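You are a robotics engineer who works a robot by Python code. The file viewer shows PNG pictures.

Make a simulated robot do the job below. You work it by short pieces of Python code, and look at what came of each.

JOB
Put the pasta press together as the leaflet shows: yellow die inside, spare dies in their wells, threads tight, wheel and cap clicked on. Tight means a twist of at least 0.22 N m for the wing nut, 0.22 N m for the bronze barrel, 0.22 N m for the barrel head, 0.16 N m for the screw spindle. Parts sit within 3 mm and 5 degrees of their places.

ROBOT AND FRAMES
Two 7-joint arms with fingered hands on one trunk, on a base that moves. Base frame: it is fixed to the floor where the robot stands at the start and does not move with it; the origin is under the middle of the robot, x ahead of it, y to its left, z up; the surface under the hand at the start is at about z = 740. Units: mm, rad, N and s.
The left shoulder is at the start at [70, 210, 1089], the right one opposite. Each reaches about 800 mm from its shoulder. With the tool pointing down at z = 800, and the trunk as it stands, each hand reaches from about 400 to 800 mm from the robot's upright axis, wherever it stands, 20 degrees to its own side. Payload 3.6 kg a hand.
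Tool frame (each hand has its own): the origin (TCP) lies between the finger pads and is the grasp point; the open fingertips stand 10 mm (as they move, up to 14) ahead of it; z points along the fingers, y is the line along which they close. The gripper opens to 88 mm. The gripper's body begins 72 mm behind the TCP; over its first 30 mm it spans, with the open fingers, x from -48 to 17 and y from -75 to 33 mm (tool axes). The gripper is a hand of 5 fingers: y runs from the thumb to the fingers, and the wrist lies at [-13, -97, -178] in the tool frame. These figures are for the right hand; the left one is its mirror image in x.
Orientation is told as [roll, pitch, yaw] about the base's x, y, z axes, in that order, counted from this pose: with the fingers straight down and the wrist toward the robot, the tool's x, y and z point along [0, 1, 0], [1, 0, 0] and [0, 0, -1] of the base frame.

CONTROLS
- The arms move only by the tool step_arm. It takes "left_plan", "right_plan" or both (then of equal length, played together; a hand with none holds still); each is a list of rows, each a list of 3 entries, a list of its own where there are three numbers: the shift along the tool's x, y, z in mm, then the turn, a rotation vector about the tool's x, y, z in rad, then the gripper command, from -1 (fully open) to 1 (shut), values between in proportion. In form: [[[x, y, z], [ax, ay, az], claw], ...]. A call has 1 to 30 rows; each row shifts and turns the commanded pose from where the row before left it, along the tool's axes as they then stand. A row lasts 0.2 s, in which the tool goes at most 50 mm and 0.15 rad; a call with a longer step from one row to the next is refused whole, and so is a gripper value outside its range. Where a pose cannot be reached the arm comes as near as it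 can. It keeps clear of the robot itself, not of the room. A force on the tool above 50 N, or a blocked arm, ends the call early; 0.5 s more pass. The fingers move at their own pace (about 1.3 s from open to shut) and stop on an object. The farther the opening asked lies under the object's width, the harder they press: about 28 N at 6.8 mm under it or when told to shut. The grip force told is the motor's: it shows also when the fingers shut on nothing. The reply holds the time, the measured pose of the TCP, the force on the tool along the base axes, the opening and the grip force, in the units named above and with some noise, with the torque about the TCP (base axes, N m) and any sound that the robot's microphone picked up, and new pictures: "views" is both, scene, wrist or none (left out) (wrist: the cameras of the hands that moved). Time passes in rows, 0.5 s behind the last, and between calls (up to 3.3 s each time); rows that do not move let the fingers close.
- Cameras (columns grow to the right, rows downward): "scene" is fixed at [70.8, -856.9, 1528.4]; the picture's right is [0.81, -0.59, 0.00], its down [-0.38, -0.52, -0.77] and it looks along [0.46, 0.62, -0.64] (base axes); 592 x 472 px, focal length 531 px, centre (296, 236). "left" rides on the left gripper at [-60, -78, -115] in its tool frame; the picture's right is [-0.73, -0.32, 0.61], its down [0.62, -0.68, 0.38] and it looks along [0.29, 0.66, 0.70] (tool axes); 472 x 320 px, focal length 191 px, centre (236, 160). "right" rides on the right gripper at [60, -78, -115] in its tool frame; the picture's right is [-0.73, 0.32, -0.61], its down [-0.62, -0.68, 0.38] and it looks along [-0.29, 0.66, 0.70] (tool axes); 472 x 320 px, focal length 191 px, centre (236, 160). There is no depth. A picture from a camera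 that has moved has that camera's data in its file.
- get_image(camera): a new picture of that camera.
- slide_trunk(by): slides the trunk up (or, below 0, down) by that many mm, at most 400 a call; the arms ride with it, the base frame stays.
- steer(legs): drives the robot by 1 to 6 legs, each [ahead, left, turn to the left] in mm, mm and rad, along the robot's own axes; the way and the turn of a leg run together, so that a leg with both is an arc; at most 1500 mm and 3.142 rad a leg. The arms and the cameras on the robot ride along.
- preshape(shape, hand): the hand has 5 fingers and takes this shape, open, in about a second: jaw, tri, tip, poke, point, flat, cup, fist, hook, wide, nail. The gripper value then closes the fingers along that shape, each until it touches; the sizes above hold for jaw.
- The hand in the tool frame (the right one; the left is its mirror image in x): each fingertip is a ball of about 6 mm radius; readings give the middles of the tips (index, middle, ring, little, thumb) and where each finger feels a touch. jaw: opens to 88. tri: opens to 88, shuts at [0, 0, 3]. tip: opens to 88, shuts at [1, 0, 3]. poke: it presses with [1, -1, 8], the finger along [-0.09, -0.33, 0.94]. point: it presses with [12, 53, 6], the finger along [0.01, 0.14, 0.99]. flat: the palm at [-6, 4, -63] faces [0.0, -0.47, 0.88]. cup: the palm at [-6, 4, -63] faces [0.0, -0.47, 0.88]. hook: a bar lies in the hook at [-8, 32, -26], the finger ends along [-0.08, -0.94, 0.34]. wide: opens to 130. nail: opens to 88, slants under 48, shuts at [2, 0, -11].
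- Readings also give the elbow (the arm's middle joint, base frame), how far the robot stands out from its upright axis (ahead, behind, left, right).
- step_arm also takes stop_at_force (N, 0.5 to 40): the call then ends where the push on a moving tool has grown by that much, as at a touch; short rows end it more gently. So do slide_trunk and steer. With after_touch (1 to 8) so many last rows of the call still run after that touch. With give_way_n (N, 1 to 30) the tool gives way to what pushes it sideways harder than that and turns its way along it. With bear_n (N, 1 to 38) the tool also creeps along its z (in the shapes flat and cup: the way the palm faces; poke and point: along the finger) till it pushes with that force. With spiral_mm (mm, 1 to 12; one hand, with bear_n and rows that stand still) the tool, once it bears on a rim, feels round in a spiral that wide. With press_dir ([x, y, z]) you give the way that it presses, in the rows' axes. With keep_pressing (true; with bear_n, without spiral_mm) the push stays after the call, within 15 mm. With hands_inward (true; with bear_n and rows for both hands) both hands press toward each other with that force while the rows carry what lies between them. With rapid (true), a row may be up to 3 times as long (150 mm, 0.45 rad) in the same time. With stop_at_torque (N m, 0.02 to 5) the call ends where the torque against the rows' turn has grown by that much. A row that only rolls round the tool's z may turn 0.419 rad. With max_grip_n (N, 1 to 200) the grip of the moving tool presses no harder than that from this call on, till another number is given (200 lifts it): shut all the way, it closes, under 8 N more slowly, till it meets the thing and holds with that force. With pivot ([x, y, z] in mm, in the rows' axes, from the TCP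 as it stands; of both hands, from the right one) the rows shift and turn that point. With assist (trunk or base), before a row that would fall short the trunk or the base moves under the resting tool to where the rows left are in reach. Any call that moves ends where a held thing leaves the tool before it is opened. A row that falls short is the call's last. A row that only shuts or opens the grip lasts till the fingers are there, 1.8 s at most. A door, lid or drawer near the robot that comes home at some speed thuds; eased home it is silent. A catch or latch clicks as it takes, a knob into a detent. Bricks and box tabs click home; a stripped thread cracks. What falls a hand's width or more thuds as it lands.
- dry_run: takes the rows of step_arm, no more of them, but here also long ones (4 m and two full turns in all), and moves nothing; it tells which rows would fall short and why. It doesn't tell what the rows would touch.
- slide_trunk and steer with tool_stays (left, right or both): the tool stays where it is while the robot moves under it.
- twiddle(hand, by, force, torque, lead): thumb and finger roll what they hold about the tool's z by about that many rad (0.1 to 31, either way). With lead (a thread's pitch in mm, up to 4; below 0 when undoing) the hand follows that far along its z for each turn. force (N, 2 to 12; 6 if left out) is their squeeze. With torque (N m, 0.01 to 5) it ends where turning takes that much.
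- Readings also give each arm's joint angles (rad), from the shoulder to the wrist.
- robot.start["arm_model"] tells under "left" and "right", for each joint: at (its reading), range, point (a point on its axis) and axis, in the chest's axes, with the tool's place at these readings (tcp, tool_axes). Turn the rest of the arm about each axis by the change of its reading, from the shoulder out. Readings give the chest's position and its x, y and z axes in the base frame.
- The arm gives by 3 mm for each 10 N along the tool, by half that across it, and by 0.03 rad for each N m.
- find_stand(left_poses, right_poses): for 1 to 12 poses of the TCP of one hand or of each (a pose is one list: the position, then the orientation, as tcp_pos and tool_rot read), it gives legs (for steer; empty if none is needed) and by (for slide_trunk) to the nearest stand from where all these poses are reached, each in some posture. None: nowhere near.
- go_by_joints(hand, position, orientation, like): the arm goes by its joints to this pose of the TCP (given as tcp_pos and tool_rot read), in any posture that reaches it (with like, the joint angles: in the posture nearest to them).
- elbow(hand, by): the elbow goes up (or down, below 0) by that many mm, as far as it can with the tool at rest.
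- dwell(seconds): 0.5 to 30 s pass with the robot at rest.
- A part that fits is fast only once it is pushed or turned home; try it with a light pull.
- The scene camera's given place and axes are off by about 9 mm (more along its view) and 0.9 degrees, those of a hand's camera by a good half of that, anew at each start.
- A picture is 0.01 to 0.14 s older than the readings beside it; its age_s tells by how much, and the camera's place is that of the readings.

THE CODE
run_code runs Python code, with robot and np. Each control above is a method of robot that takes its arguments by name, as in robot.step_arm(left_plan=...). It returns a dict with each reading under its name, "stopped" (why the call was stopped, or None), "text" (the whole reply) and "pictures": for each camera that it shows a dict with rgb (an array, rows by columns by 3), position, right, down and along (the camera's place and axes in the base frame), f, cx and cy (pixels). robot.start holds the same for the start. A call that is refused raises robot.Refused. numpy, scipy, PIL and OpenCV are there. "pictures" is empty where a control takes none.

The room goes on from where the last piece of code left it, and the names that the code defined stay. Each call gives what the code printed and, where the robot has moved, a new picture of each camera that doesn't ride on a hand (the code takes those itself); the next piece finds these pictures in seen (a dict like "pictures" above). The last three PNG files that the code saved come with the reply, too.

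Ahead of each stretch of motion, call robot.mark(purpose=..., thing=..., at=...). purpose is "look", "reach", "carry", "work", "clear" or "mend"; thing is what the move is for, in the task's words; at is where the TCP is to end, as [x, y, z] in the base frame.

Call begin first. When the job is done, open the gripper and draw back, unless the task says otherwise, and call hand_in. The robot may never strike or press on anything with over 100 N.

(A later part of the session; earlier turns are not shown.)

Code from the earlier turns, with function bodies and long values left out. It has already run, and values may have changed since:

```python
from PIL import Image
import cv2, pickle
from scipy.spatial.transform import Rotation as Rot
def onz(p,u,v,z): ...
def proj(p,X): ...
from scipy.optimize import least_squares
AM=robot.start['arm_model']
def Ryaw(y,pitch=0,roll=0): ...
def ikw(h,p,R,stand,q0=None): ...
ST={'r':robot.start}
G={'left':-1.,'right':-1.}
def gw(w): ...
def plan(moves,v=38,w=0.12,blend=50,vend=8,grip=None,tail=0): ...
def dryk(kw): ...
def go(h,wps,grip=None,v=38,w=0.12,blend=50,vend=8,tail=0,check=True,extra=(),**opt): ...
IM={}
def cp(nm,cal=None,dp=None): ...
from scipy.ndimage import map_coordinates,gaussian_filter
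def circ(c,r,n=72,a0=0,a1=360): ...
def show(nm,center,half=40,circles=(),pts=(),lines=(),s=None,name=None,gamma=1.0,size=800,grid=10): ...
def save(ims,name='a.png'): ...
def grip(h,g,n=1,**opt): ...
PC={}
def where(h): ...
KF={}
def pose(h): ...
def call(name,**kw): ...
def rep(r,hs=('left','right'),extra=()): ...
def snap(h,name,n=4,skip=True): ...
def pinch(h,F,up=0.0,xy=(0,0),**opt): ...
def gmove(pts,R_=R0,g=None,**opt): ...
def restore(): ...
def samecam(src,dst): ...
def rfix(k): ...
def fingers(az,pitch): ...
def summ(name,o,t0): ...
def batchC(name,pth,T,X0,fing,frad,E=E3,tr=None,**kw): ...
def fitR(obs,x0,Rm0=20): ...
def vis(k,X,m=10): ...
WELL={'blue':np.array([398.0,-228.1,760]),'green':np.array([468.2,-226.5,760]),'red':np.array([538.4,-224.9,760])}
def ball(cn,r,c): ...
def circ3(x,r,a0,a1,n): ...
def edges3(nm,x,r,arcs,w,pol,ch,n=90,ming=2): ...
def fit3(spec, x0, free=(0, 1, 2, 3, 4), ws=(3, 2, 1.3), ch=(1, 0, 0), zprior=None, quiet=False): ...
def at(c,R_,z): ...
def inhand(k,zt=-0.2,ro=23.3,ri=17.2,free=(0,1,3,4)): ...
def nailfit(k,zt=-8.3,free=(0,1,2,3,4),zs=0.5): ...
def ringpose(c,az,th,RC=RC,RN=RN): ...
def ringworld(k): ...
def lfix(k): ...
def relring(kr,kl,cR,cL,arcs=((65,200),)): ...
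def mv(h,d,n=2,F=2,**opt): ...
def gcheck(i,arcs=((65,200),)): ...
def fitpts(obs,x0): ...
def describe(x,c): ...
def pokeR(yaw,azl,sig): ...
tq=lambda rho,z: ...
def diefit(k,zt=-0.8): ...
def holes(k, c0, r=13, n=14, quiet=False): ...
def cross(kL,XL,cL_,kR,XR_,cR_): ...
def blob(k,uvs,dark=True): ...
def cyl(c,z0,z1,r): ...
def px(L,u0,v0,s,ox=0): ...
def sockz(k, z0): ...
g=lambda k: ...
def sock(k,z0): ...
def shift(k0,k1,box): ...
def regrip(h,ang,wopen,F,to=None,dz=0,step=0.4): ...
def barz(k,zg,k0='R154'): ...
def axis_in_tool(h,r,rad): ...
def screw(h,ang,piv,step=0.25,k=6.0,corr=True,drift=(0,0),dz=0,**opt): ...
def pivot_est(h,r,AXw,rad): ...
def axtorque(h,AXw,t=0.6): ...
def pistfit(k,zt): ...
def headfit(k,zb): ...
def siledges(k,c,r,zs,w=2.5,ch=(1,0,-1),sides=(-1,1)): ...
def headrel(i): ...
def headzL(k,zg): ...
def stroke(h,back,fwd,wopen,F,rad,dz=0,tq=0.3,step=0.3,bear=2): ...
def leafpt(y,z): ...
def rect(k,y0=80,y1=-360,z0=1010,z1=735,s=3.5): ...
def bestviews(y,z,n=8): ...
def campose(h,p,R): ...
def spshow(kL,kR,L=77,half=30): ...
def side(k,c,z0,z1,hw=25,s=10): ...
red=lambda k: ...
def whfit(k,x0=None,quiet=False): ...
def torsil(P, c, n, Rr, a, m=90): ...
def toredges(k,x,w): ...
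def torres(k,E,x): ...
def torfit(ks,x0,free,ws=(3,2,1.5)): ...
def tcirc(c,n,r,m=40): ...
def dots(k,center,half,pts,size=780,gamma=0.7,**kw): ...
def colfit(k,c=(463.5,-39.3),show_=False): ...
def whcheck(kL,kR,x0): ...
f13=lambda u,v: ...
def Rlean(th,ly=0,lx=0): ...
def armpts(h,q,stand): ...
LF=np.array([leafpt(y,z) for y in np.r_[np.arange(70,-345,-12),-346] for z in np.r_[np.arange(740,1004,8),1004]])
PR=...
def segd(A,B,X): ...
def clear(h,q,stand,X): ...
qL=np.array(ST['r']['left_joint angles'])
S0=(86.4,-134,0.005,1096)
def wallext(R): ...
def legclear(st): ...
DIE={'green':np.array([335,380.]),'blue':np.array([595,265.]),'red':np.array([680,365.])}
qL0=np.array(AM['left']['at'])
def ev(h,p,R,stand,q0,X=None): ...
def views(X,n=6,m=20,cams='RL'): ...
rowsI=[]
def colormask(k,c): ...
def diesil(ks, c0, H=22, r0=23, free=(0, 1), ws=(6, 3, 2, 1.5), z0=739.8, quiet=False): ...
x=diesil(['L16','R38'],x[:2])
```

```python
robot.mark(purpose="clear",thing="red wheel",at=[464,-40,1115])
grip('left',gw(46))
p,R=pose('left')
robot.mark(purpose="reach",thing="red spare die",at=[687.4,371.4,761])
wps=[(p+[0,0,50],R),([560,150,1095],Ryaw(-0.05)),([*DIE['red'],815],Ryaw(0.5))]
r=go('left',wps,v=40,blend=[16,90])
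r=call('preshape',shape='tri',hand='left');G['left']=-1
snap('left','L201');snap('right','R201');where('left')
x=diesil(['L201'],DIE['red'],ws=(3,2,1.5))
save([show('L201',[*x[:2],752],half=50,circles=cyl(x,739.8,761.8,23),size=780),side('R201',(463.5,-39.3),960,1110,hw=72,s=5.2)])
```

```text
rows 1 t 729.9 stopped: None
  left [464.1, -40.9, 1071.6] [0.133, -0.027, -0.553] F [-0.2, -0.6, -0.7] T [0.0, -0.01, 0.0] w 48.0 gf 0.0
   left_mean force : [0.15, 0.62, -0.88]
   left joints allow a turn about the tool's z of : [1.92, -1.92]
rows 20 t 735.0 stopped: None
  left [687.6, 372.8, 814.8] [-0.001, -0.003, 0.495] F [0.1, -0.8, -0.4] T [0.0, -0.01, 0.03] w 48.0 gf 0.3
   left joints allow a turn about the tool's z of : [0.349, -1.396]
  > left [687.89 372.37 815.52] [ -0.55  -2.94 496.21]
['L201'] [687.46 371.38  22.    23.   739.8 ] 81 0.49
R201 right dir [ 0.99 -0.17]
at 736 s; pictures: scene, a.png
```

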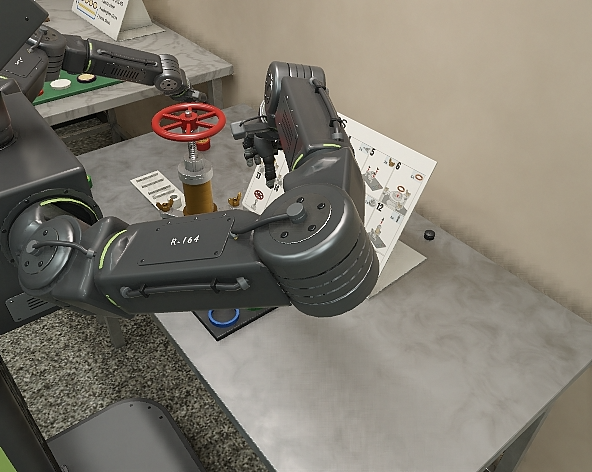

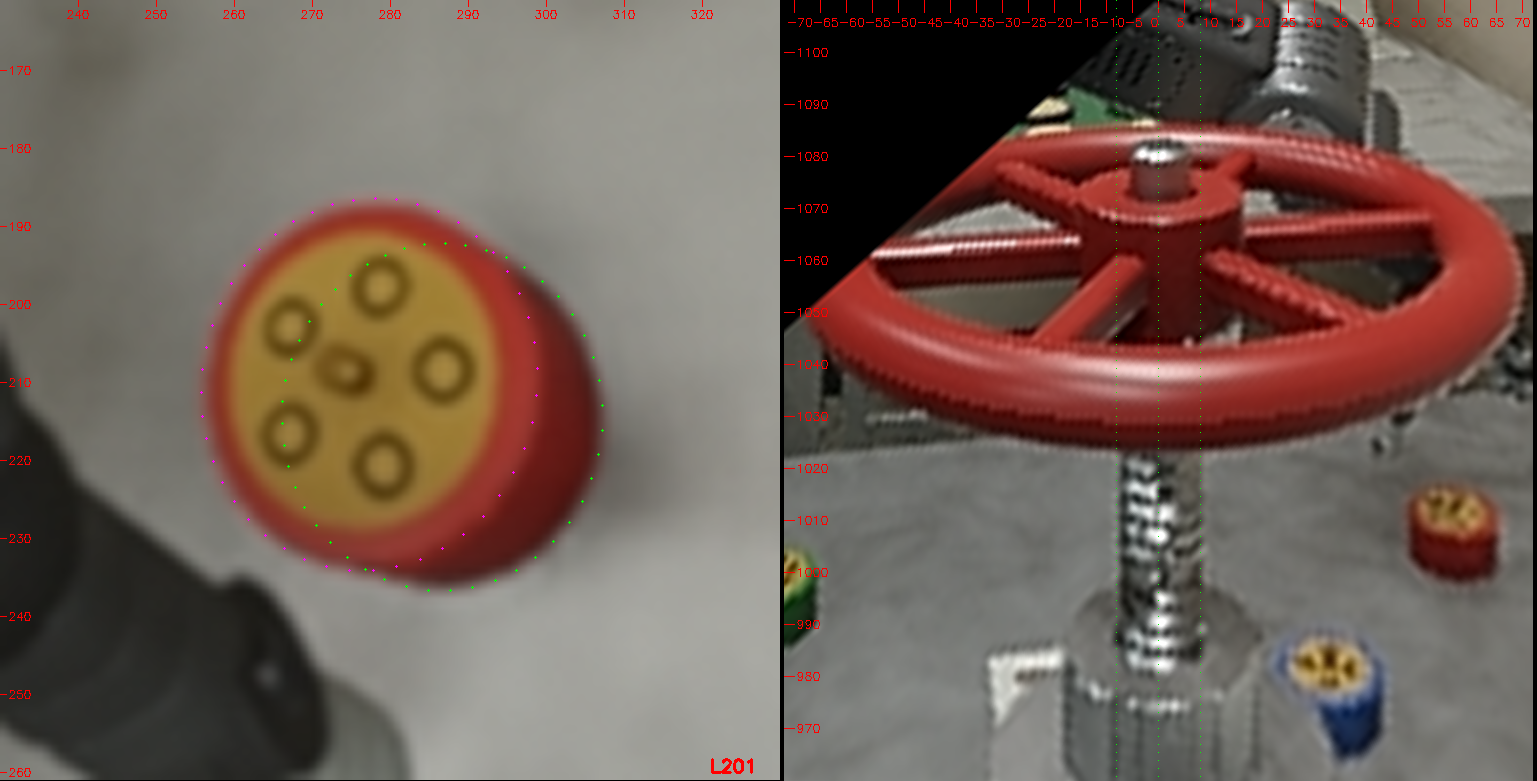

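```python
def diepick(c,x,yaw,z=759.5,F=12):
    R1=Ryaw(yaw);t=np.r_[x[:2],z]+R1@np.array([0,0.3,0])
    r=go('left',[(t,R1)],grip=gw(62),v=20,vend=4)
    p,R=where('left');print('off',R.T@(np.r_[x[:2],p[2]]-p))
    r=pinch('left',F);print(axis_in_tool('left',r,27));return r
r=diepick('red',x,0.5)
snap('left','L202');p,R=where('left')
save([show('L202',[*x[:2],752],half=50,circles=cyl(x,739.8,761.8,23),pts=[p],size=780,gamma=0.8)])
```

```text
rows 5 t 740.0 stopped: None
  left [685.8, 369.3, 760.9] [0.002, 0.002, 0.503] F [0.5, 0.3, 0.7] T [-0.04, -0.04, 0.0] w 61.1 gf 0.0
   left joints allow a turn about the tool's z of : [0.175, -1.222]
  > left [686.49 370.61 760.25] [  0.5    0.87 502.23]
off [ 0.22  1.22 -0.  ]
rows 1 t 741.4 stopped: None
  left [685.6, 369.3, 760.7] [0.002, 0.002, 0.503] F [-0.7, -0.1, 0.4] T [0.01, -0.02, -0.01] w 39.7 gf 12.0
   left_mean force : [-0.02, 0.05, 0.17]
   left_fingertips : [[-6.0, 26.3, 2.8], [6.6, 26.1, 2.7], [21.0, -6.3, -49.5], [30.5, -6.0, -53.8], [-0.4, -26.7, 1.9]]
   left_touch : [[-6.8, 21.5, 2.5], [6.0, 22.5, 2.5], None, None, [0.6, -21.8, 2.0]]
   left joints allow a turn about the tool's z of : [0.175, -1.222]
[-0.06  0.13 26.83]
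  > left [686.08 370.36 760.38] [  0.74   1.15 502.94]
at 741 s; pictures: scene, a.png
```

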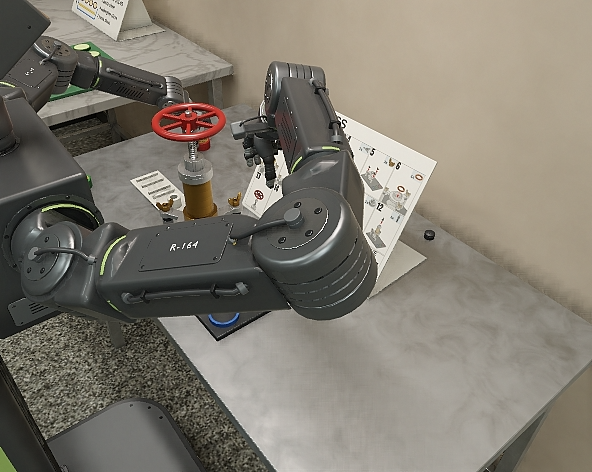

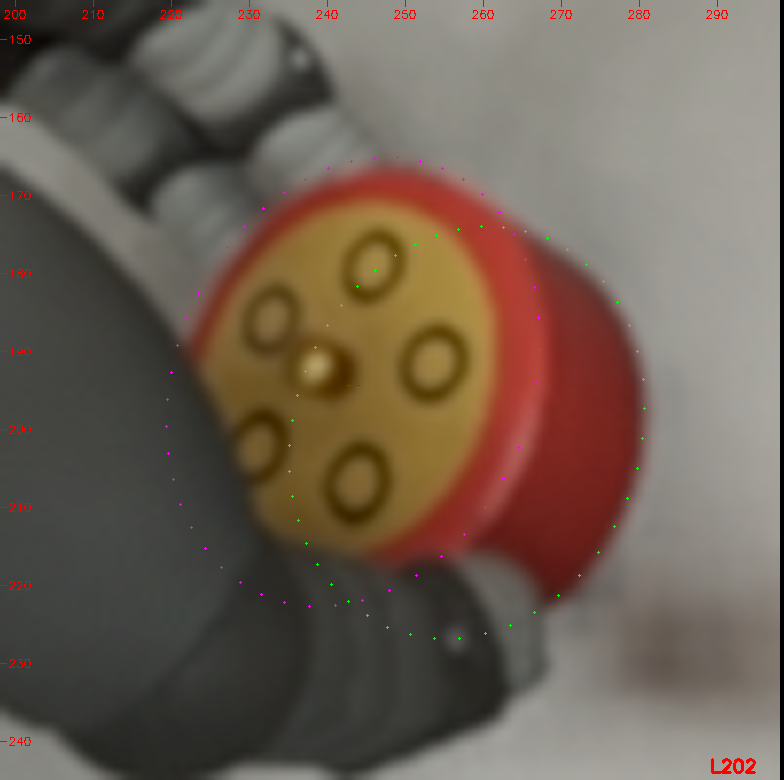

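```python
robot.mark(purpose="carry",thing="red spare die",at=[484,288,850])
p,R=pose('left')
r=go('left',[(p+[0,0,45],R),([484,288,850],Ryaw(0.3))],v=36,blend=[25],extra=('fingertips','elbow','joint angles'))
snap('left','L203');p,R=where('left')
save([show('L202',(250,195),half=50,size=780,gamma=0.8),show('L203',(250,195),half=50,size=780,gamma=0.8)])
# clearances along the drive
qL=np.array(r['left_joint angles']);qR=np.array(r['right_joint angles']);zc=r['chest position'][2];print(zc,r['robot x, y, heading'])
def arc(st0,leg,n=10):
    x,y,th=st0;out=[]
    for i in range(n):
        a=th+leg[2]/n/2;x+=(leg[0]*np.cos(a)-leg[1]*np.sin(a))/n;y+=(leg[0]*np.sin(a)+leg[1]*np.cos(a))/n;th+=leg[2]/n;out.append((x,y,th))
    return out
def legto(st0,st1):
    s=least_squares(lambda l:np.array(arc(st0,[l[0],l[1],st1[2]-st0[2]],20)[-1][:2])-st1[:2],[0,0]);return [float(s.x[0]),float(s.x[1]),float(st1[2]-st0[2])]
st0=r['robot x, y, heading'];C=(225,-350,0.45);leg=legto(st0,C);print(leg)
for s in arc(st0,leg):print(np.round(s,2),min(clear('left',qL,(*s,zc),PR)),min(clear('right',qR,(*s,zc),PR)),min(clear('right',qR,(*s,zc),LF)),round(legclear(np.array(s))))
```

```text
rows 11 t 744.2 stopped: None
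  left [485.7, 289.4, 849.7] [0.0, -0.002, 0.305] F [-0.7, -0.2, -0.2] T [0.01, -0.01, 0.01] w 37.8 gf 11.9
   left_fingertips : [[-7.4, 26.3, 3.3], [8.3, 26.2, 3.6], [21.0, -4.5, -55.0], [30.8, -4.3, -60.2], [-0.4, -26.7, 1.9]]
   left_touch : [[-5.8, 22.2, 4.2], [6.4, 23.2, 2.9], None, None, [0.0, -22.6, 1.7]]
   left_joint angles : [1.892, 1.794, -2.07, 2.274, 0.871, -1.056, 0.972]
   left_elbow : [118.2, 383.8, 1062.4]
   left joints allow a turn about the tool's z of : [2.094, -0.524]
  > left [484.31 288.62 849.91] [ -0.08  -1.59 303.44]
1088.5 [86.4, -133.9, 0.005]
[87.00328152383095, -243.79361650103738, 0.445]
[  95.76 -158.03    0.05] 153 105 249 241
[ 106.19 -181.73    0.09] 146 114 238 222
[ 117.66 -204.93    0.14] 138 122 226 204
[ 130.15 -227.6     0.18] 131 130 214 186
[ 143.63 -249.7     0.23] 125 139 201 166
[ 158.09 -271.17    0.27] 118 148 189 145
[ 173.49 -291.98    0.32] 112 157 176 122
[ 189.79 -312.08    0.36] 107 165 164 99
[ 206.98 -331.44    0.41] 102 174 151 74
[ 225.01 -350.01    0.45] 98 183 138 49
at 744 s; pictures: scene, a.png
```

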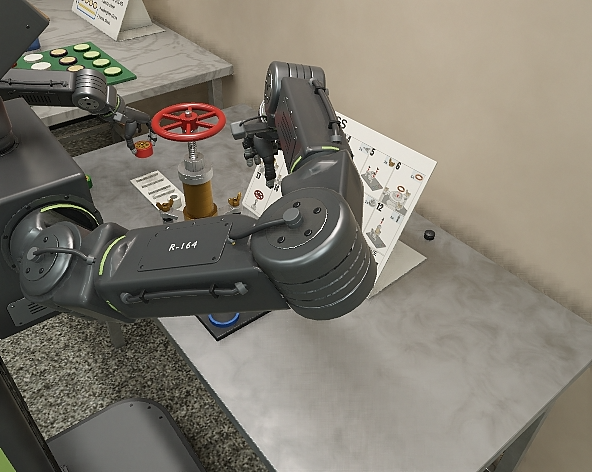

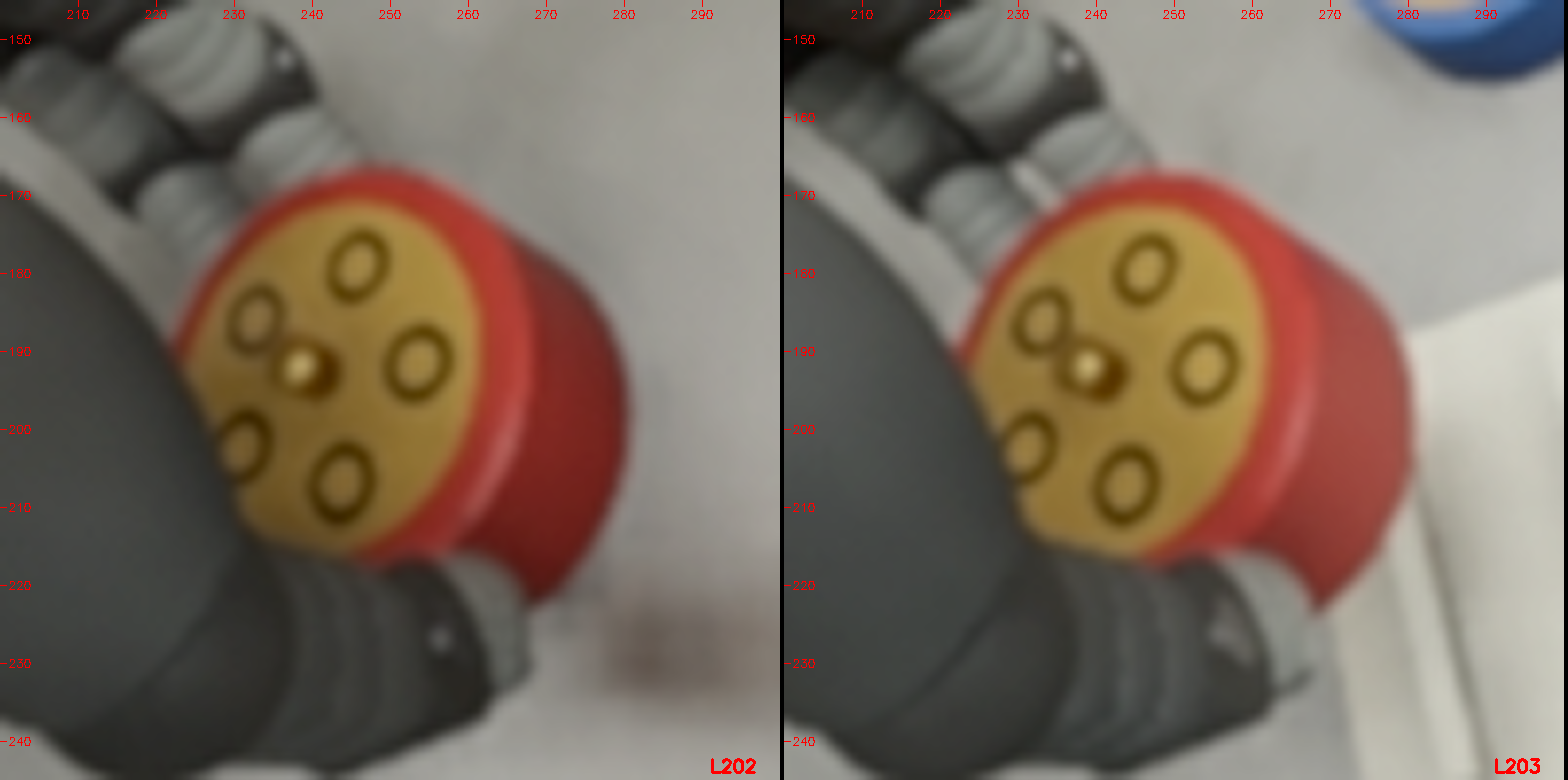

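```python
robot.mark(purpose="reach",thing="black cap",at=[907,-292.5,752])
r=call('steer',legs=[leg]);KF.clear();PC.clear()
print(r['stopped'],r['robot x, y, heading'],r['chest position'],r.get('heard'));rep(r,extra=('elbow',))
snap('right','R204');snap('left','L204');snap('scene','S204')
save([cv2.resize(IM[k]['rgb'].astype(np.uint8),None,fx=1.65,fy=1.65,interpolation=cv2.INTER_CUBIC) for k in('R204','L204')])
```

```text
None [225.8, -345.4, 0.452] [228.8, -342.0, 1088.1] None
t 746.5 stopped: None
  left [403.5, 206.7, 851.2] [0.002, -0.001, 0.753] F [-0.5, -0.5, -1.7] T [0.0, 0.02, -0.02] w 37.7 gf 12.1
  right [635.1, -262.6, 1049.4] [0.001, 0.001, 1.795] F [-0.6, -0.8, 0.0] T [0.03, 0.02, -0.03] w 58.4 gf 0.1
   left_touch : [[-5.6, 22.2, 3.9], [6.0, 22.3, 3.0], None, None, [0.0, -21.9, 2.3]]
   left_elbow : [30.9, 133.6, 1061.9]
   right_elbow : [628.4, -642.9, 1200.2]
at 746 s; pictures: scene, a.png
```

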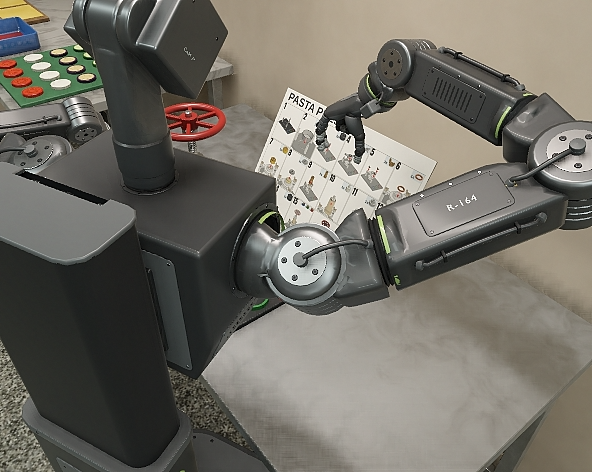

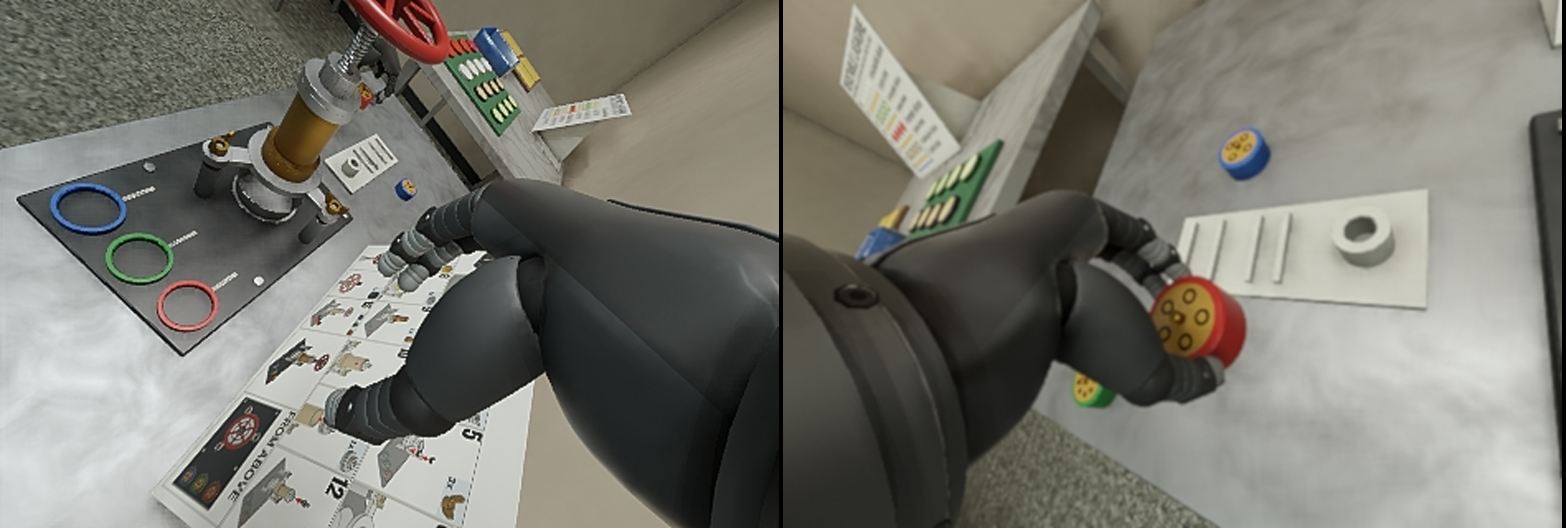

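```python
def standnow():
    r=ST['r'];return (*r['chest position'][:2],r['robot x, y, heading'][2],r['chest position'][2])
def simplan(h,rows,Xs,every=1,wall=False):
    pp,RR=pose(h);q=np.array(ST['r'][h+'_joint angles']);st=standnow()
    for i,row in enumerate(rows):
        pp=pp+RR@np.array(row[0]);RR=RR@Rot.from_rotvec(row[1]).as_matrix();q,e1,e2=ikw(h,pp,RR,st,q)
        if i%every==0 or i==len(rows)-1:print(pp.round(),round(e1,1),[clear(h,q,st,X) for X in Xs],'elbow',armpts(h,q,st)[0][3].round(),q[[3,5]].round(2),round(pp[0]+wallext(RR)) if wall else '')
RC=Rlean(1.7,-0.25)
wps=[([715,-455,1010],Rlean(1.75,-0.1)),([870,-455,880],RC),([893,-325,812],RC)]
kw=plan({'right':wps},36,0.12,[70,50],6);print(dryk(kw));simplan('right',kw['right_plan'],[LF],wall=True)
save([dots('R204',(170,200),115,[leafpt(-346,z) for z in range(740,1005,12)]+[leafpt(y,1004) for y in range(-346,0,15)],gamma=1)])
```

```text
(True, 'every row is in reach\nright fingertips at the last pose, as now bent (base frame): [[882.0, -289.0, 806.0], [895.0, -287.0, 811.0], [902.0, -328.0, 861.0], [910.0, -328.0, 870.0], [897.0, -359.0, 810.0]]')
[ 640. -274. 1047.] 0.0 [[366, 327, 205, 176, 153, 234, 127]] elbow [ 632. -653. 1184.] [ 2.1  -1.05] 721
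[ 647. -292. 1043.] 0.0 [[366, 334, 202, 170, 146, 228, 120]] elbow [ 627. -668. 1171.] [ 2.11 -1.09] 726
[ 658. -317. 1038.] 0.0 [[366, 346, 199, 163, 137, 223, 110]] elbow [ 615. -689. 1159.] [ 2.12 -1.12] 734
[ 671. -348. 1032.] 0.0 [[366, 357, 200, 160, 126, 220, 98]] elbow [ 599. -711. 1148.] [ 2.13 -1.16] 743
[ 684. -379. 1025.] 0.1 [[366, 365, 205, 162, 119, 222, 89]] elbow [ 581. -731. 1137.] [ 2.12 -1.2 ] 753
[ 698. -410. 1018.] 0.0 [[366, 369, 213, 167, 117, 227, 86]] elbow [ 565. -746. 1123.] [ 2.09 -1.24] 763
[ 717. -435. 1005.] 0.0 [[366, 370, 216, 169, 114, 227, 85]] elbow [ 555. -755. 1110.] [ 2.04 -1.27] 778
[ 741. -450.  987.] 0.0 [[366, 370, 212, 164, 105, 220, 80]] elbow [ 553. -757. 1104.] [ 1.98 -1.25] 797
[ 768. -455.  966.] 0.0 [[366, 368, 200, 153, 93, 205, 75]] elbow [ 559. -752. 1101.] [ 1.9 -1.2] 818
[ 794. -455.  944.] 0.0 [[366, 365, 187, 141, 82, 190, 73]] elbow [ 570. -745. 1100.] [ 1.82 -1.13] 839
[ 820. -455.  922.] 0.0 [[367, 360, 177, 134, 80, 179, 75]] elbow [ 581. -735. 1097.] [ 1.72 -1.07] 860
[ 846. -453.  899.] 0.0 [[367, 351, 169, 130, 85, 171, 83]] elbow [ 595. -724. 1091.] [ 1.62 -1.02] 880
[ 867. -439.  877.] 0.0 [[367, 338, 152, 119, 85, 156, 87]] elbow [ 611. -707. 1082.] [ 1.53 -0.97] 898
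[ 877. -413.  858.] 0.0 [[367, 319, 126, 99, 78, 131, 83]] elbow [ 626. -687. 1072.] [ 1.48 -0.92] 908
[ 882. -385.  843.] 0.0 [[367, 300, 100, 79, 72, 106, 80]] elbow [ 639. -668. 1062.] [ 1.44 -0.89] 913
[ 886. -363.  832.] 0.0 [[367, 281, 81, 67, 70, 88, 84]] elbow [ 648. -651. 1052.] [ 1.4  -0.88] 917
[ 889. -345.  822.] 0.0 [[367, 265, 68, 61, 68, 76, 90]] elbow [ 654. -637. 1044.] [ 1.36 -0.87] 920
[ 892. -333.  816.] 0.0 [[367, 252, 60, 58, 67, 68, 96]] elbow [ 658. -626. 1037.] [ 1.33 -0.87] 922
[ 893. -325.  812.] 0.0 [[367, 245, 55, 56, 66, 64, 99]] elbow [ 660. -620. 1032.] [ 1.31 -0.87] 923
at 746 s; pictures: scene, a.png
```

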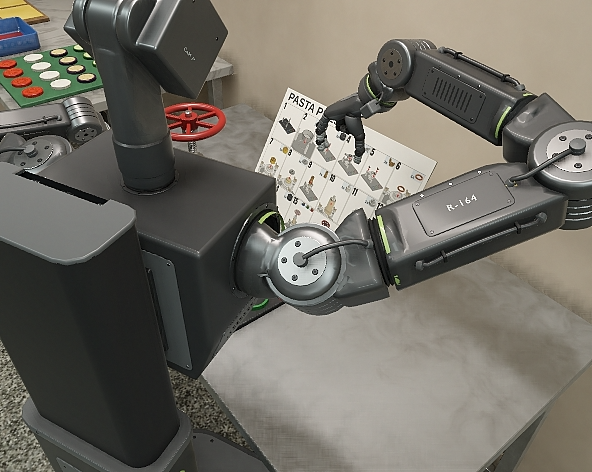

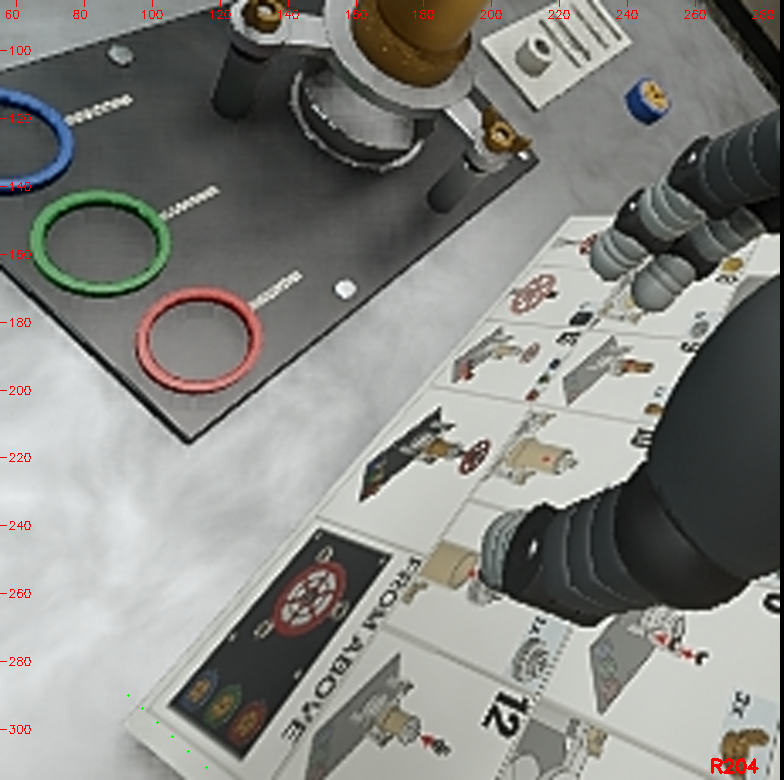

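```python
r=call('preshape',shape='tip',hand='right');G['right']=-1
wps=[([715,-458,1010],Rlean(1.75,-0.1)),([868,-458,880],RC),([897,-312,803],RC)]
r=go('right',wps,grip=gw(40),v=36,blend=[70,50],vend=6,extra=('fingertips','elbow','joint angles'))
snap('right','R205');snap('scene','S205');p,R=where('right')
save([cv2.resize(IM['R205']['rgb'].astype(np.uint8),None,fx=2,fy=2,interpolation=cv2.INTER_CUBIC),show('R205',[907,-292.5,747],half=30,circles=cyl([907,-292.5],739.8,753.3,11),size=640,gamma=0.7)])
```

```text
rows 19 t 751.7 stopped: None
  right [898.7, -311.8, 804.2] [-0.249, 0.0, 1.696] F [0.0, 0.5, -0.9] T [0.03, 0.04, -0.01] w 39.3 gf 0.1
   left_touch : [[-5.6, 21.9, 3.5], [6.1, 23.0, 3.3], None, None, [-0.2, -22.2, 2.1]]
   right_fingertips : [[0.9, 25.0, 3.2], [-7.1, -2.9, -40.2], [-21.0, -5.4, -46.7], [-31.2, -7.5, -51.8], [0.4, -27.5, 2.4]]
   right_joint angles : [1.606, 0.855, -2.009, 1.281, 2.283, -0.648, -1.297]
   right_elbow : [674.3, -597.0, 1088.5]
   right joints allow a turn about the tool's z of : [0.349, -0.873]
  > right [ 897.87 -311.75  804.78] [-249.73    0.01 1696.57]
at 752 s; pictures: scene, a.png
```

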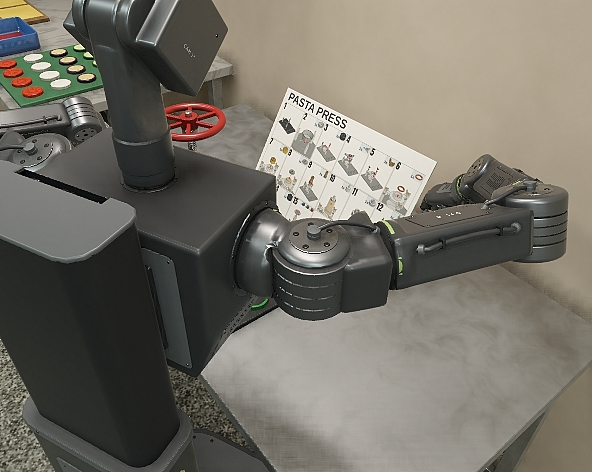

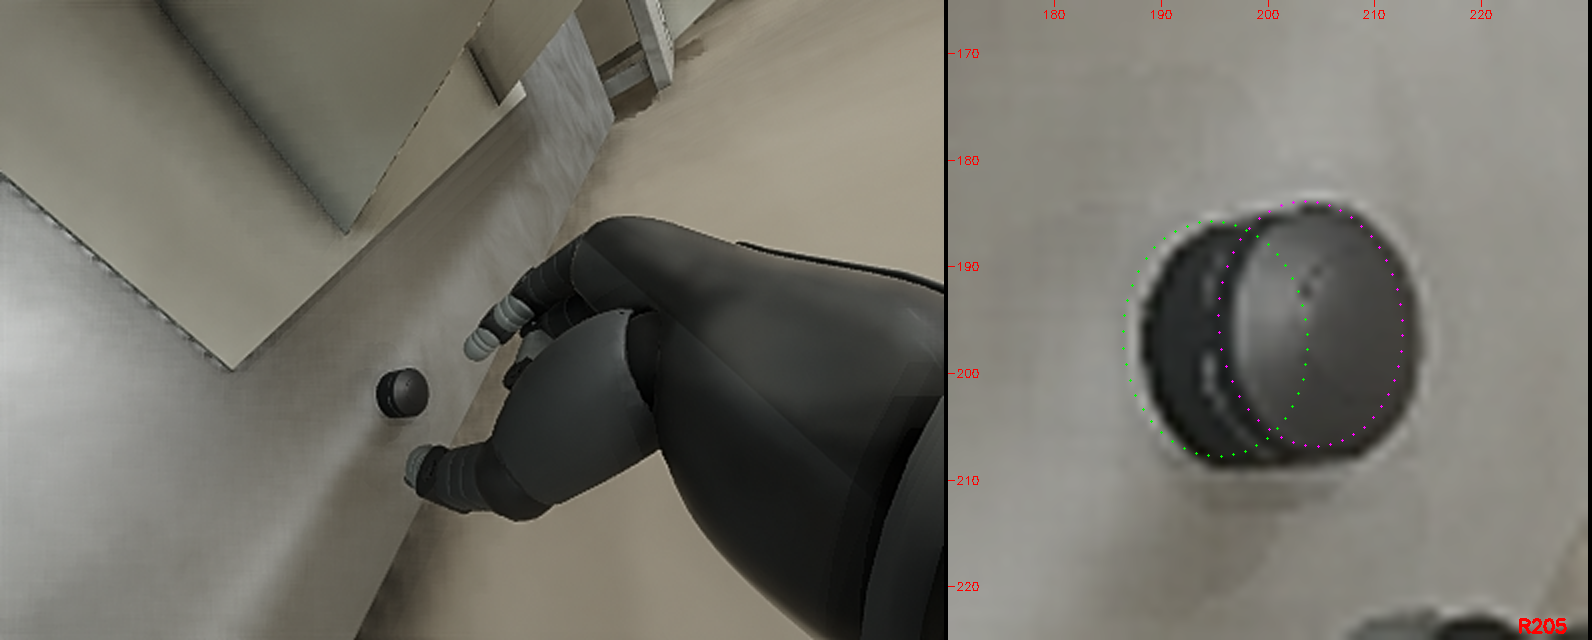

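```python
from scipy.spatial import ConvexHull
def capsil(k,x0,free=(0,1,2,3),ws=(2.5,1.5,1.2),sel=None,quiet=False):
    # dark cylinder: x=(cx,cy,H,r,z0,tiltx,tilty)
    x=np.array(x0,float);free=list(free);P=cp(k);g=P['rgb'].astype(float).mean(2)
    def hull(x):
        n=Rot.from_rotvec([x[5],x[6],0]).apply([0,0,1]);b=np.array([x[0],x[1],x[4]]);uv=proj(P,np.array(tcirc(b,n,x[3],72)+tcirc(b+n*x[2],n,x[3],72)));return ConvexHull(uv),uv
    for w in ws:
        hl,uv=hull(x);e=[];ts=np.arange(-w,w+.01,.1)
        for (i,j),eq in zip(hl.simplices,hl.equations):
            L=np.linalg.norm(uv[i]-uv[j]);m=max(1,int(L/1.2))
            for t in np.arange(0.5,m)/m:
                q=uv[i]+(uv[j]-uv[i])*t;nn=eq[:2]
                if sel and not sel(q,nn):continue
                f=lambda t:map_coordinates(g,[q[1]+nn[1]*t-.5,q[0]+nn[0]*t-.5],order=1)
                d=gaussian_filter(f(ts+.6)-f(ts-.6),3,mode='nearest');ii=d.argmax()
                if 0<ii<len(ts)-1 and d[ii]>12:e.append(q+nn*ts[ii])
        E=np.array(e)
        def f(y):
            xx=x.copy();xx[free]=y;hl,_=hull(xx);return (E@hl.equations[:,:2].T+hl.equations[:,2]).max(1)
        s=least_squares(f,x[free],loss='cauchy',f_scale=0.3,x_scale=np.array([1,1,1,1,1,.05,.05])[free]);x[free]=s.x
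    if not quiet:print(k,x,len(E),np.median(abs(s.fun)).round(2))
    return x
xc=capsil('R205',[908.5,-291.5,13.5,11,739.8,0,0])
for uv in[(357,638),(415,520),(545,250),(612,122)]:print(onz(cp('R205'),uv[0]/2,uv[1]/2,739.8))
print('foot corner',onz(cp('R205'),232/2,370/2,741))
save([show('R205',[*xc[:2],747],half=18,circles=cyl(xc,739.8,739.8+xc[2],xc[3])+[([*xc[:2],739.8+z],xc[3]) for z in(9,)],size=780,gamma=0.6,grid=5),side('R205',xc[:2],725,770,hw=18,s=16)])
```

```text
R205 [ 909.55 -291.04   12.42   11.83  739.8     0.      0.  ] 85 0.1
[ 960.94 -375.86  739.8 ]
[ 959.54 -327.15  739.8 ]
[948.58 -54.26 739.8 ]
[939.19 498.2  739.8 ]
foot corner [ 849.05 -338.28  741.  ]
R205 right dir [ 0.78 -0.62]
at 752 s; pictures: a.png
```

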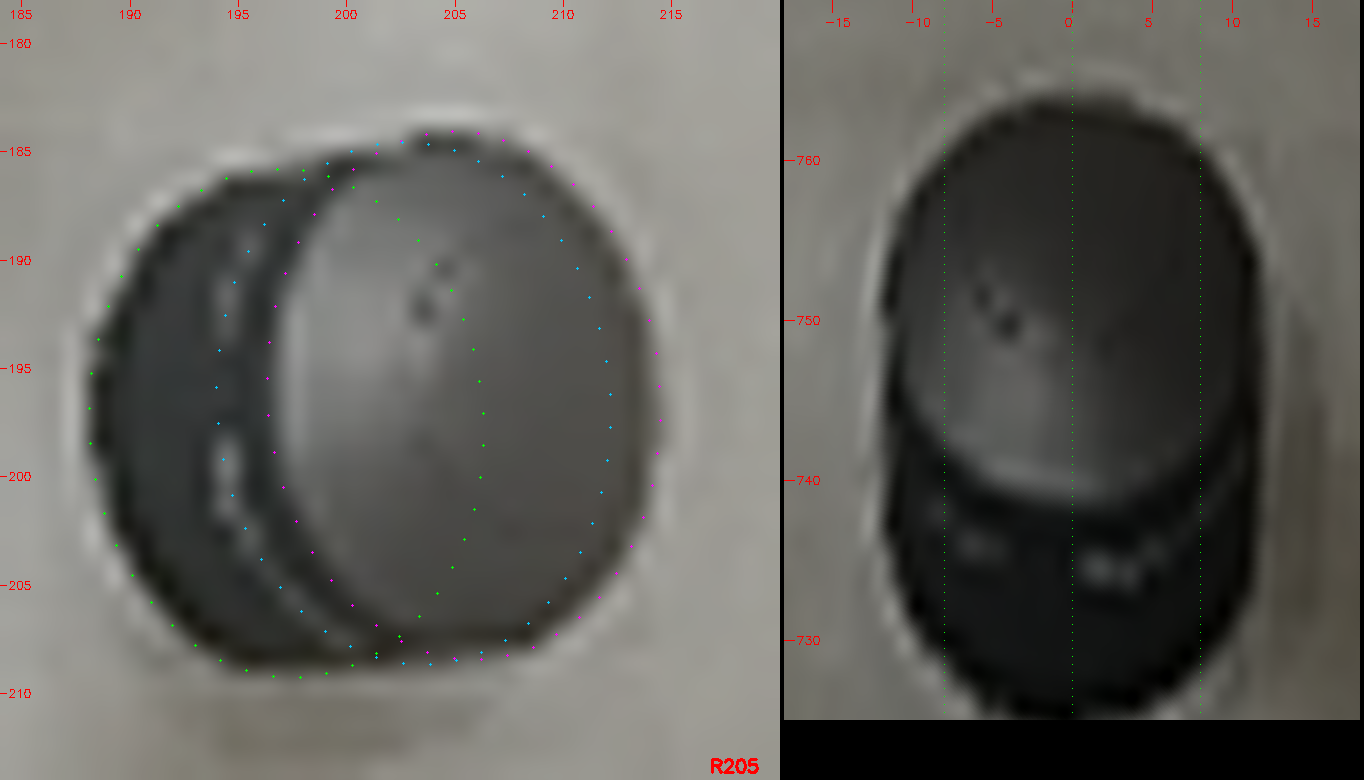

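```python
off=RC@np.array([1.0,-0.3,3.0]);tg=np.r_[xc[:2],749.3]-off;print(tg)
wps=[(tg+[-1,-2,26],RC),(tg+[0,0,4],RC)]
kw=plan({'right':wps},16,0.12,[10],4);simplan('right',kw['right_plan'],[LF],wall=True)
r=go('right',wps,v=16,blend=[10],vend=4,extra=('fingertips','elbow'))
snap('right','R206');p,R=where('right')
x2=capsil('R206',xc,free=(0,1),sel=lambda q,n:n[0]<0.3)
print('cap axis at ball height, in tool',R.T@(np.r_[x2[:2],p[2]-3]-p))
tp=[p+R@np.array(t) for t in (r['right_fingertips'][0],r['right_fingertips'][4])]
save([show('R206',[*x2[:2],747],half=40,circles=cyl(x2,739.8,752.4,11.9)+[(tp[0],6),(tp[1],6)],size=780,gamma=0.7),cv2.resize(IM['R206']['rgb'].astype(np.uint8),None,fx=1.65,fy=1.65,interpolation=cv2.INTER_CUBIC)])
```

```text
[ 909.74 -290.72  752.45]
[ 901. -306.  797.] 0.0 [[369, 221, 48, 56, 74, 63, 115]] elbow [ 673. -591. 1061.] [ 1.21 -0.72] 932
[ 906. -298.  786.] 0.0 [[369, 208, 47, 59, 82, 67, 125]] elbow [ 673. -581. 1043.] [ 1.15 -0.76] 936
[ 909. -293.  773.] 0.0 [[369, 197, 48, 65, 90, 73, 134]] elbow [ 672. -572. 1027.] [ 1.09 -0.78] 939
[ 909. -291.  762.] 0.0 [[369, 191, 50, 70, 96, 78, 140]] elbow [ 671. -568. 1016.] [ 1.06 -0.79] 940
[ 910. -291.  756.] 0.0 [[369, 188, 51, 72, 99, 81, 143]] elbow [ 669. -566. 1008.] [ 1.05 -0.81] 940
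rows 5 t 753.5 stopped: None
  right [908.8, -292.1, 755.3] [-0.248, 0.0, 1.702] F [1.2, 0.4, -0.4] T [-0.03, -0.01, 0.0] w 39.3 gf 0.0
   left_touch : [[-5.6, 22.4, 4.3], [5.4, 23.2, 2.1], None, None, [0.0, -22.1, 2.0]]
   right_fingertips : [[0.9, 25.0, 3.2], [-7.1, -2.9, -40.2], [-21.0, -5.4, -46.7], [-31.2, -7.5, -51.8], [0.4, -27.5, 2.4]]
   right_elbow : [680.6, -560.5, 1050.4]
   right joints allow a turn about the tool's z of : [0.524, -0.698]
  > right [ 909.25 -291.31  755.76] [-249.34    0.21 1701.6 ]
R206 [ 909.87 -291.15   12.42   11.83  739.8     0.      0.  ] 58 0.1
cap axis at ball height, in tool [0.12 0.08 3.07]
at 754 s; pictures: scene, a.png
```

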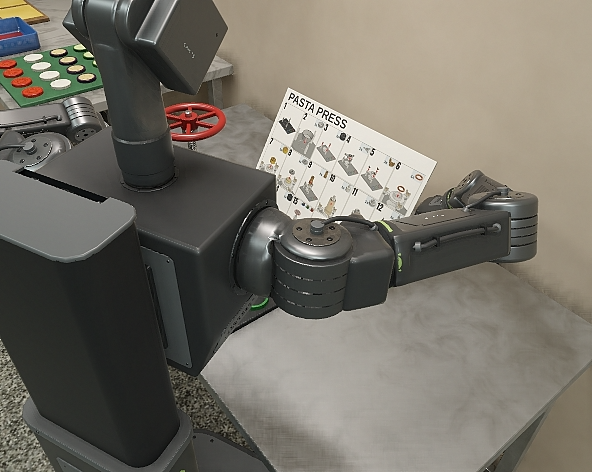

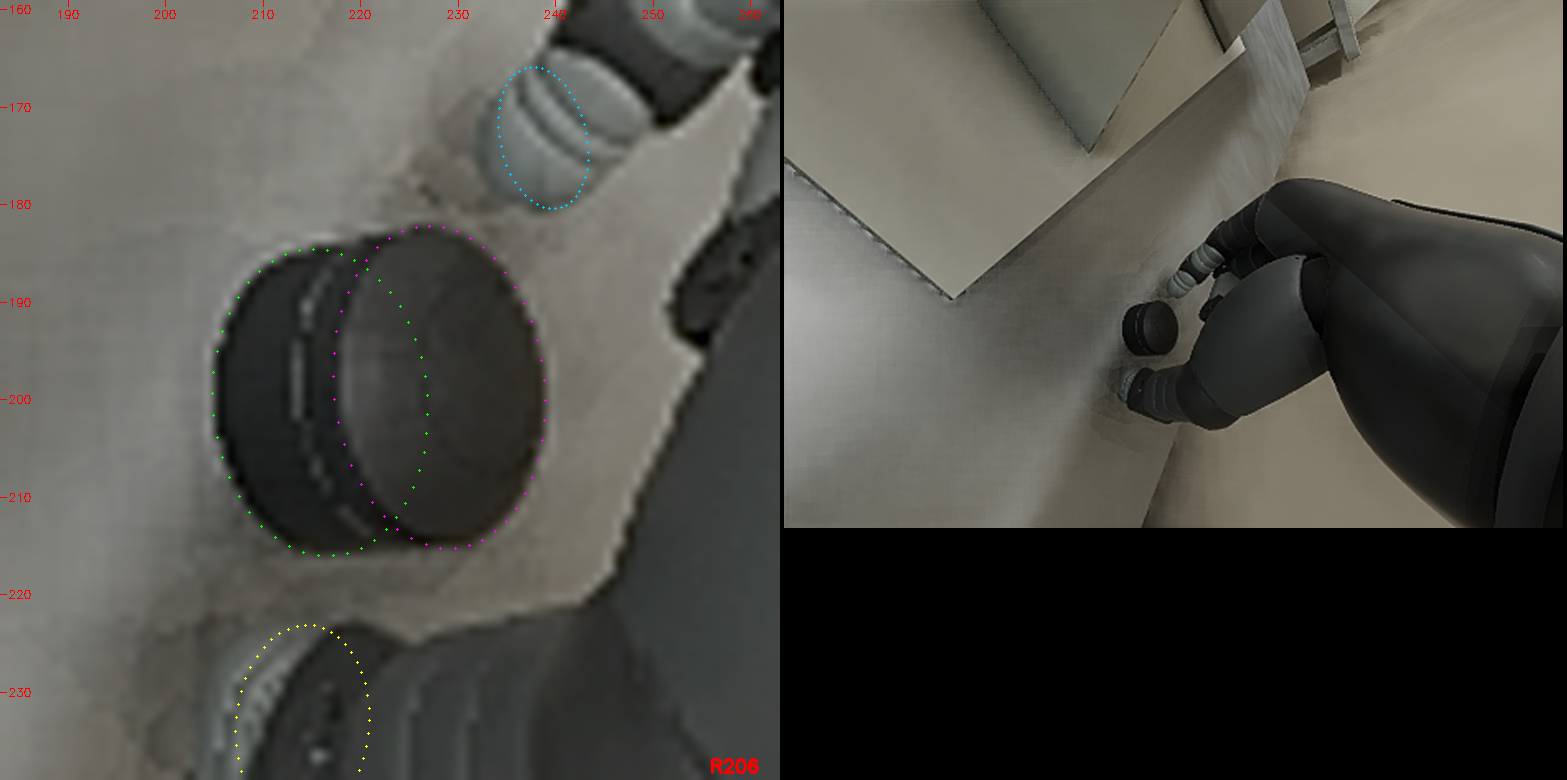

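```python
r=mv('right',[[0.6,0.1,-1.5]]+[[0,0,-1.2]]*6,F=2)
p,R=where('right');snap('right','R207')
x2=capsil('R207',x2,free=(0,1),sel=lambda q,n:n[0]<0.3)
print('cap axis at ball height, in tool',R.T@(np.r_[x2[:2],p[2]-3]-p))
```

```text
rows 7 t 755.3 stopped: stopped in row 7 (right hand): the force on the tool changed by as much as was asked; the commanded pose now lies on the row's line, as far along as the tool got
  right [909.9, -290.7, 751.8] [-0.249, -0.001, 1.706] F [-0.2, 0.3, 0.1] T [-0.01, 0.0, -0.01] w 40.5 gf 0.0
   left_touch : [[-5.7, 22.0, 4.2], [6.2, 23.1, 3.5], None, None, [0.2, -21.7, 2.0]]
   right joints allow a turn about the tool's z of : [0.524, -0.698]
  > right [ 909.85 -291.2   751.3 ] [-248.9     0.13 1705.86]
R207 [ 909.84 -291.13   12.42   11.83  739.8     0.      0.  ] 59 0.1
cap axis at ball height, in tool [0.74 0.07 2.91]
at 755 s; pictures: scene
```

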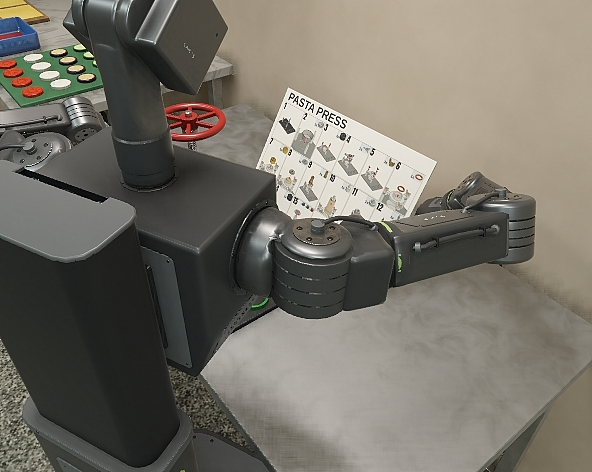

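```python
r=pinch('right',9,up=0.4)
p,R=where('right');snap('right','R208')
sel=lambda q,n:n[0]<-0.35 or (n[0]>0.75 and abs(n[1])<0.6)
x3=capsil('R208',x2,free=(0,1),sel=sel)
print('cap axis at ball height, in tool',R.T@(np.r_[x3[:2],p[2]-3]-p))
save([show('R208',[*x2[:2],747],half=32,circles=cyl(x3,739.8,752.4,11.9),size=780,gamma=0.7)])
```

```text
rows 2 t 757.2 stopped: None
  right [909.8, -290.6, 751.9] [-0.249, -0.001, 1.706] F [-0.6, 0.4, -0.3] T [-0.02, -0.06, 0.03] w 21.8 gf 9.3
   left_touch : [[-5.9, 22.3, 4.2], [6.0, 23.4, 3.0], None, None, [-0.1, -21.5, 1.3]]
   right_fingertips : [[-0.2, 15.1, 2.5], [-7.3, -2.6, -42.9], [-20.9, -6.2, -49.0], [-30.0, -6.1, -53.6], [0.0, -15.1, 1.7]]
   right_touch : [[1.0, 12.4, 3.1], None, None, None, [0.7, -11.4, 1.7]]
   right joints allow a turn about the tool's z of : [0.524, -0.698]
  > right [ 909.8  -291.16  751.53] [-248.94    0.04 1705.9 ]
R208 [ 908.79 -290.47   12.42   11.83  739.8     0.      0.  ] 45 0.2
cap axis at ball height, in tool [1.62 0.82 2.68]
at 757 s; pictures: scene, a.png
```

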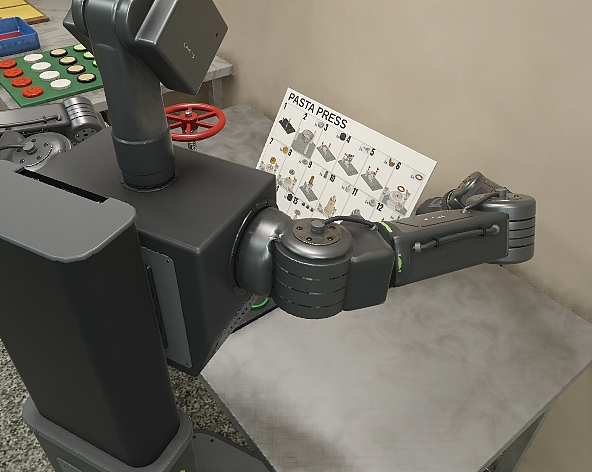

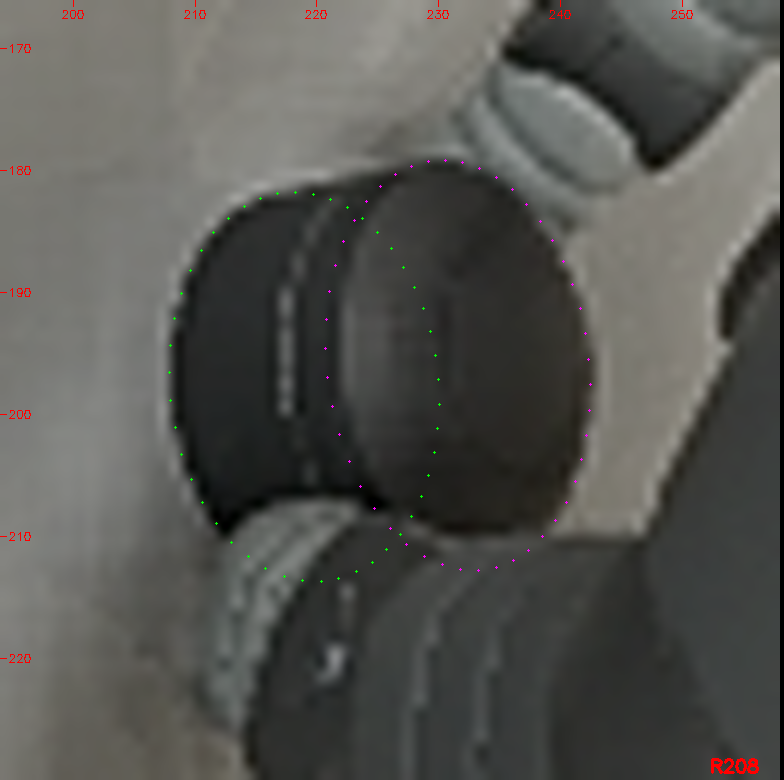

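```python
robot.mark(purpose="carry",thing="black cap",at=[464.5,-40,1084])
p,R=pose('right')
r=go('right',[(p+[-3,-5,26],R)],v=14,vend=8,extra=('fingertips',))
snap('right','R209');p2,R2=where('right')
save([show('R208',(226,197),half=28,size=780,gamma=0.6),show('R209',(226,197),half=28,size=780,gamma=0.6)])
```

```text
rows 3 t 758.4 stopped: None
  right [905.7, -295.7, 775.6] [-0.249, -0.001, 1.706] F [0.5, -0.6, 0.1] T [-0.01, 0.01, 0.0] w 21.5 gf 9.3
   left_touch : [[-6.0, 21.6, 3.4], [6.1, 22.8, 2.9], None, None, [0.4, -21.5, 1.8]]
   right_fingertips : [[-0.2, 15.1, 2.5], [-6.9, -1.6, -48.8], [-21.5, -5.2, -54.3], [-30.6, -5.4, -59.1], [0.3, -16.6, 1.3]]
   right_touch : [[1.0, 12.1, 2.1], None, None, None, [1.0, -10.5, 1.8]]
   right joints allow a turn about the tool's z of : [0.524, -0.698]
  > right [ 906.22 -295.91  776.59] [-248.92    0.12 1705.89]
at 758 s; pictures: scene, a.png
```

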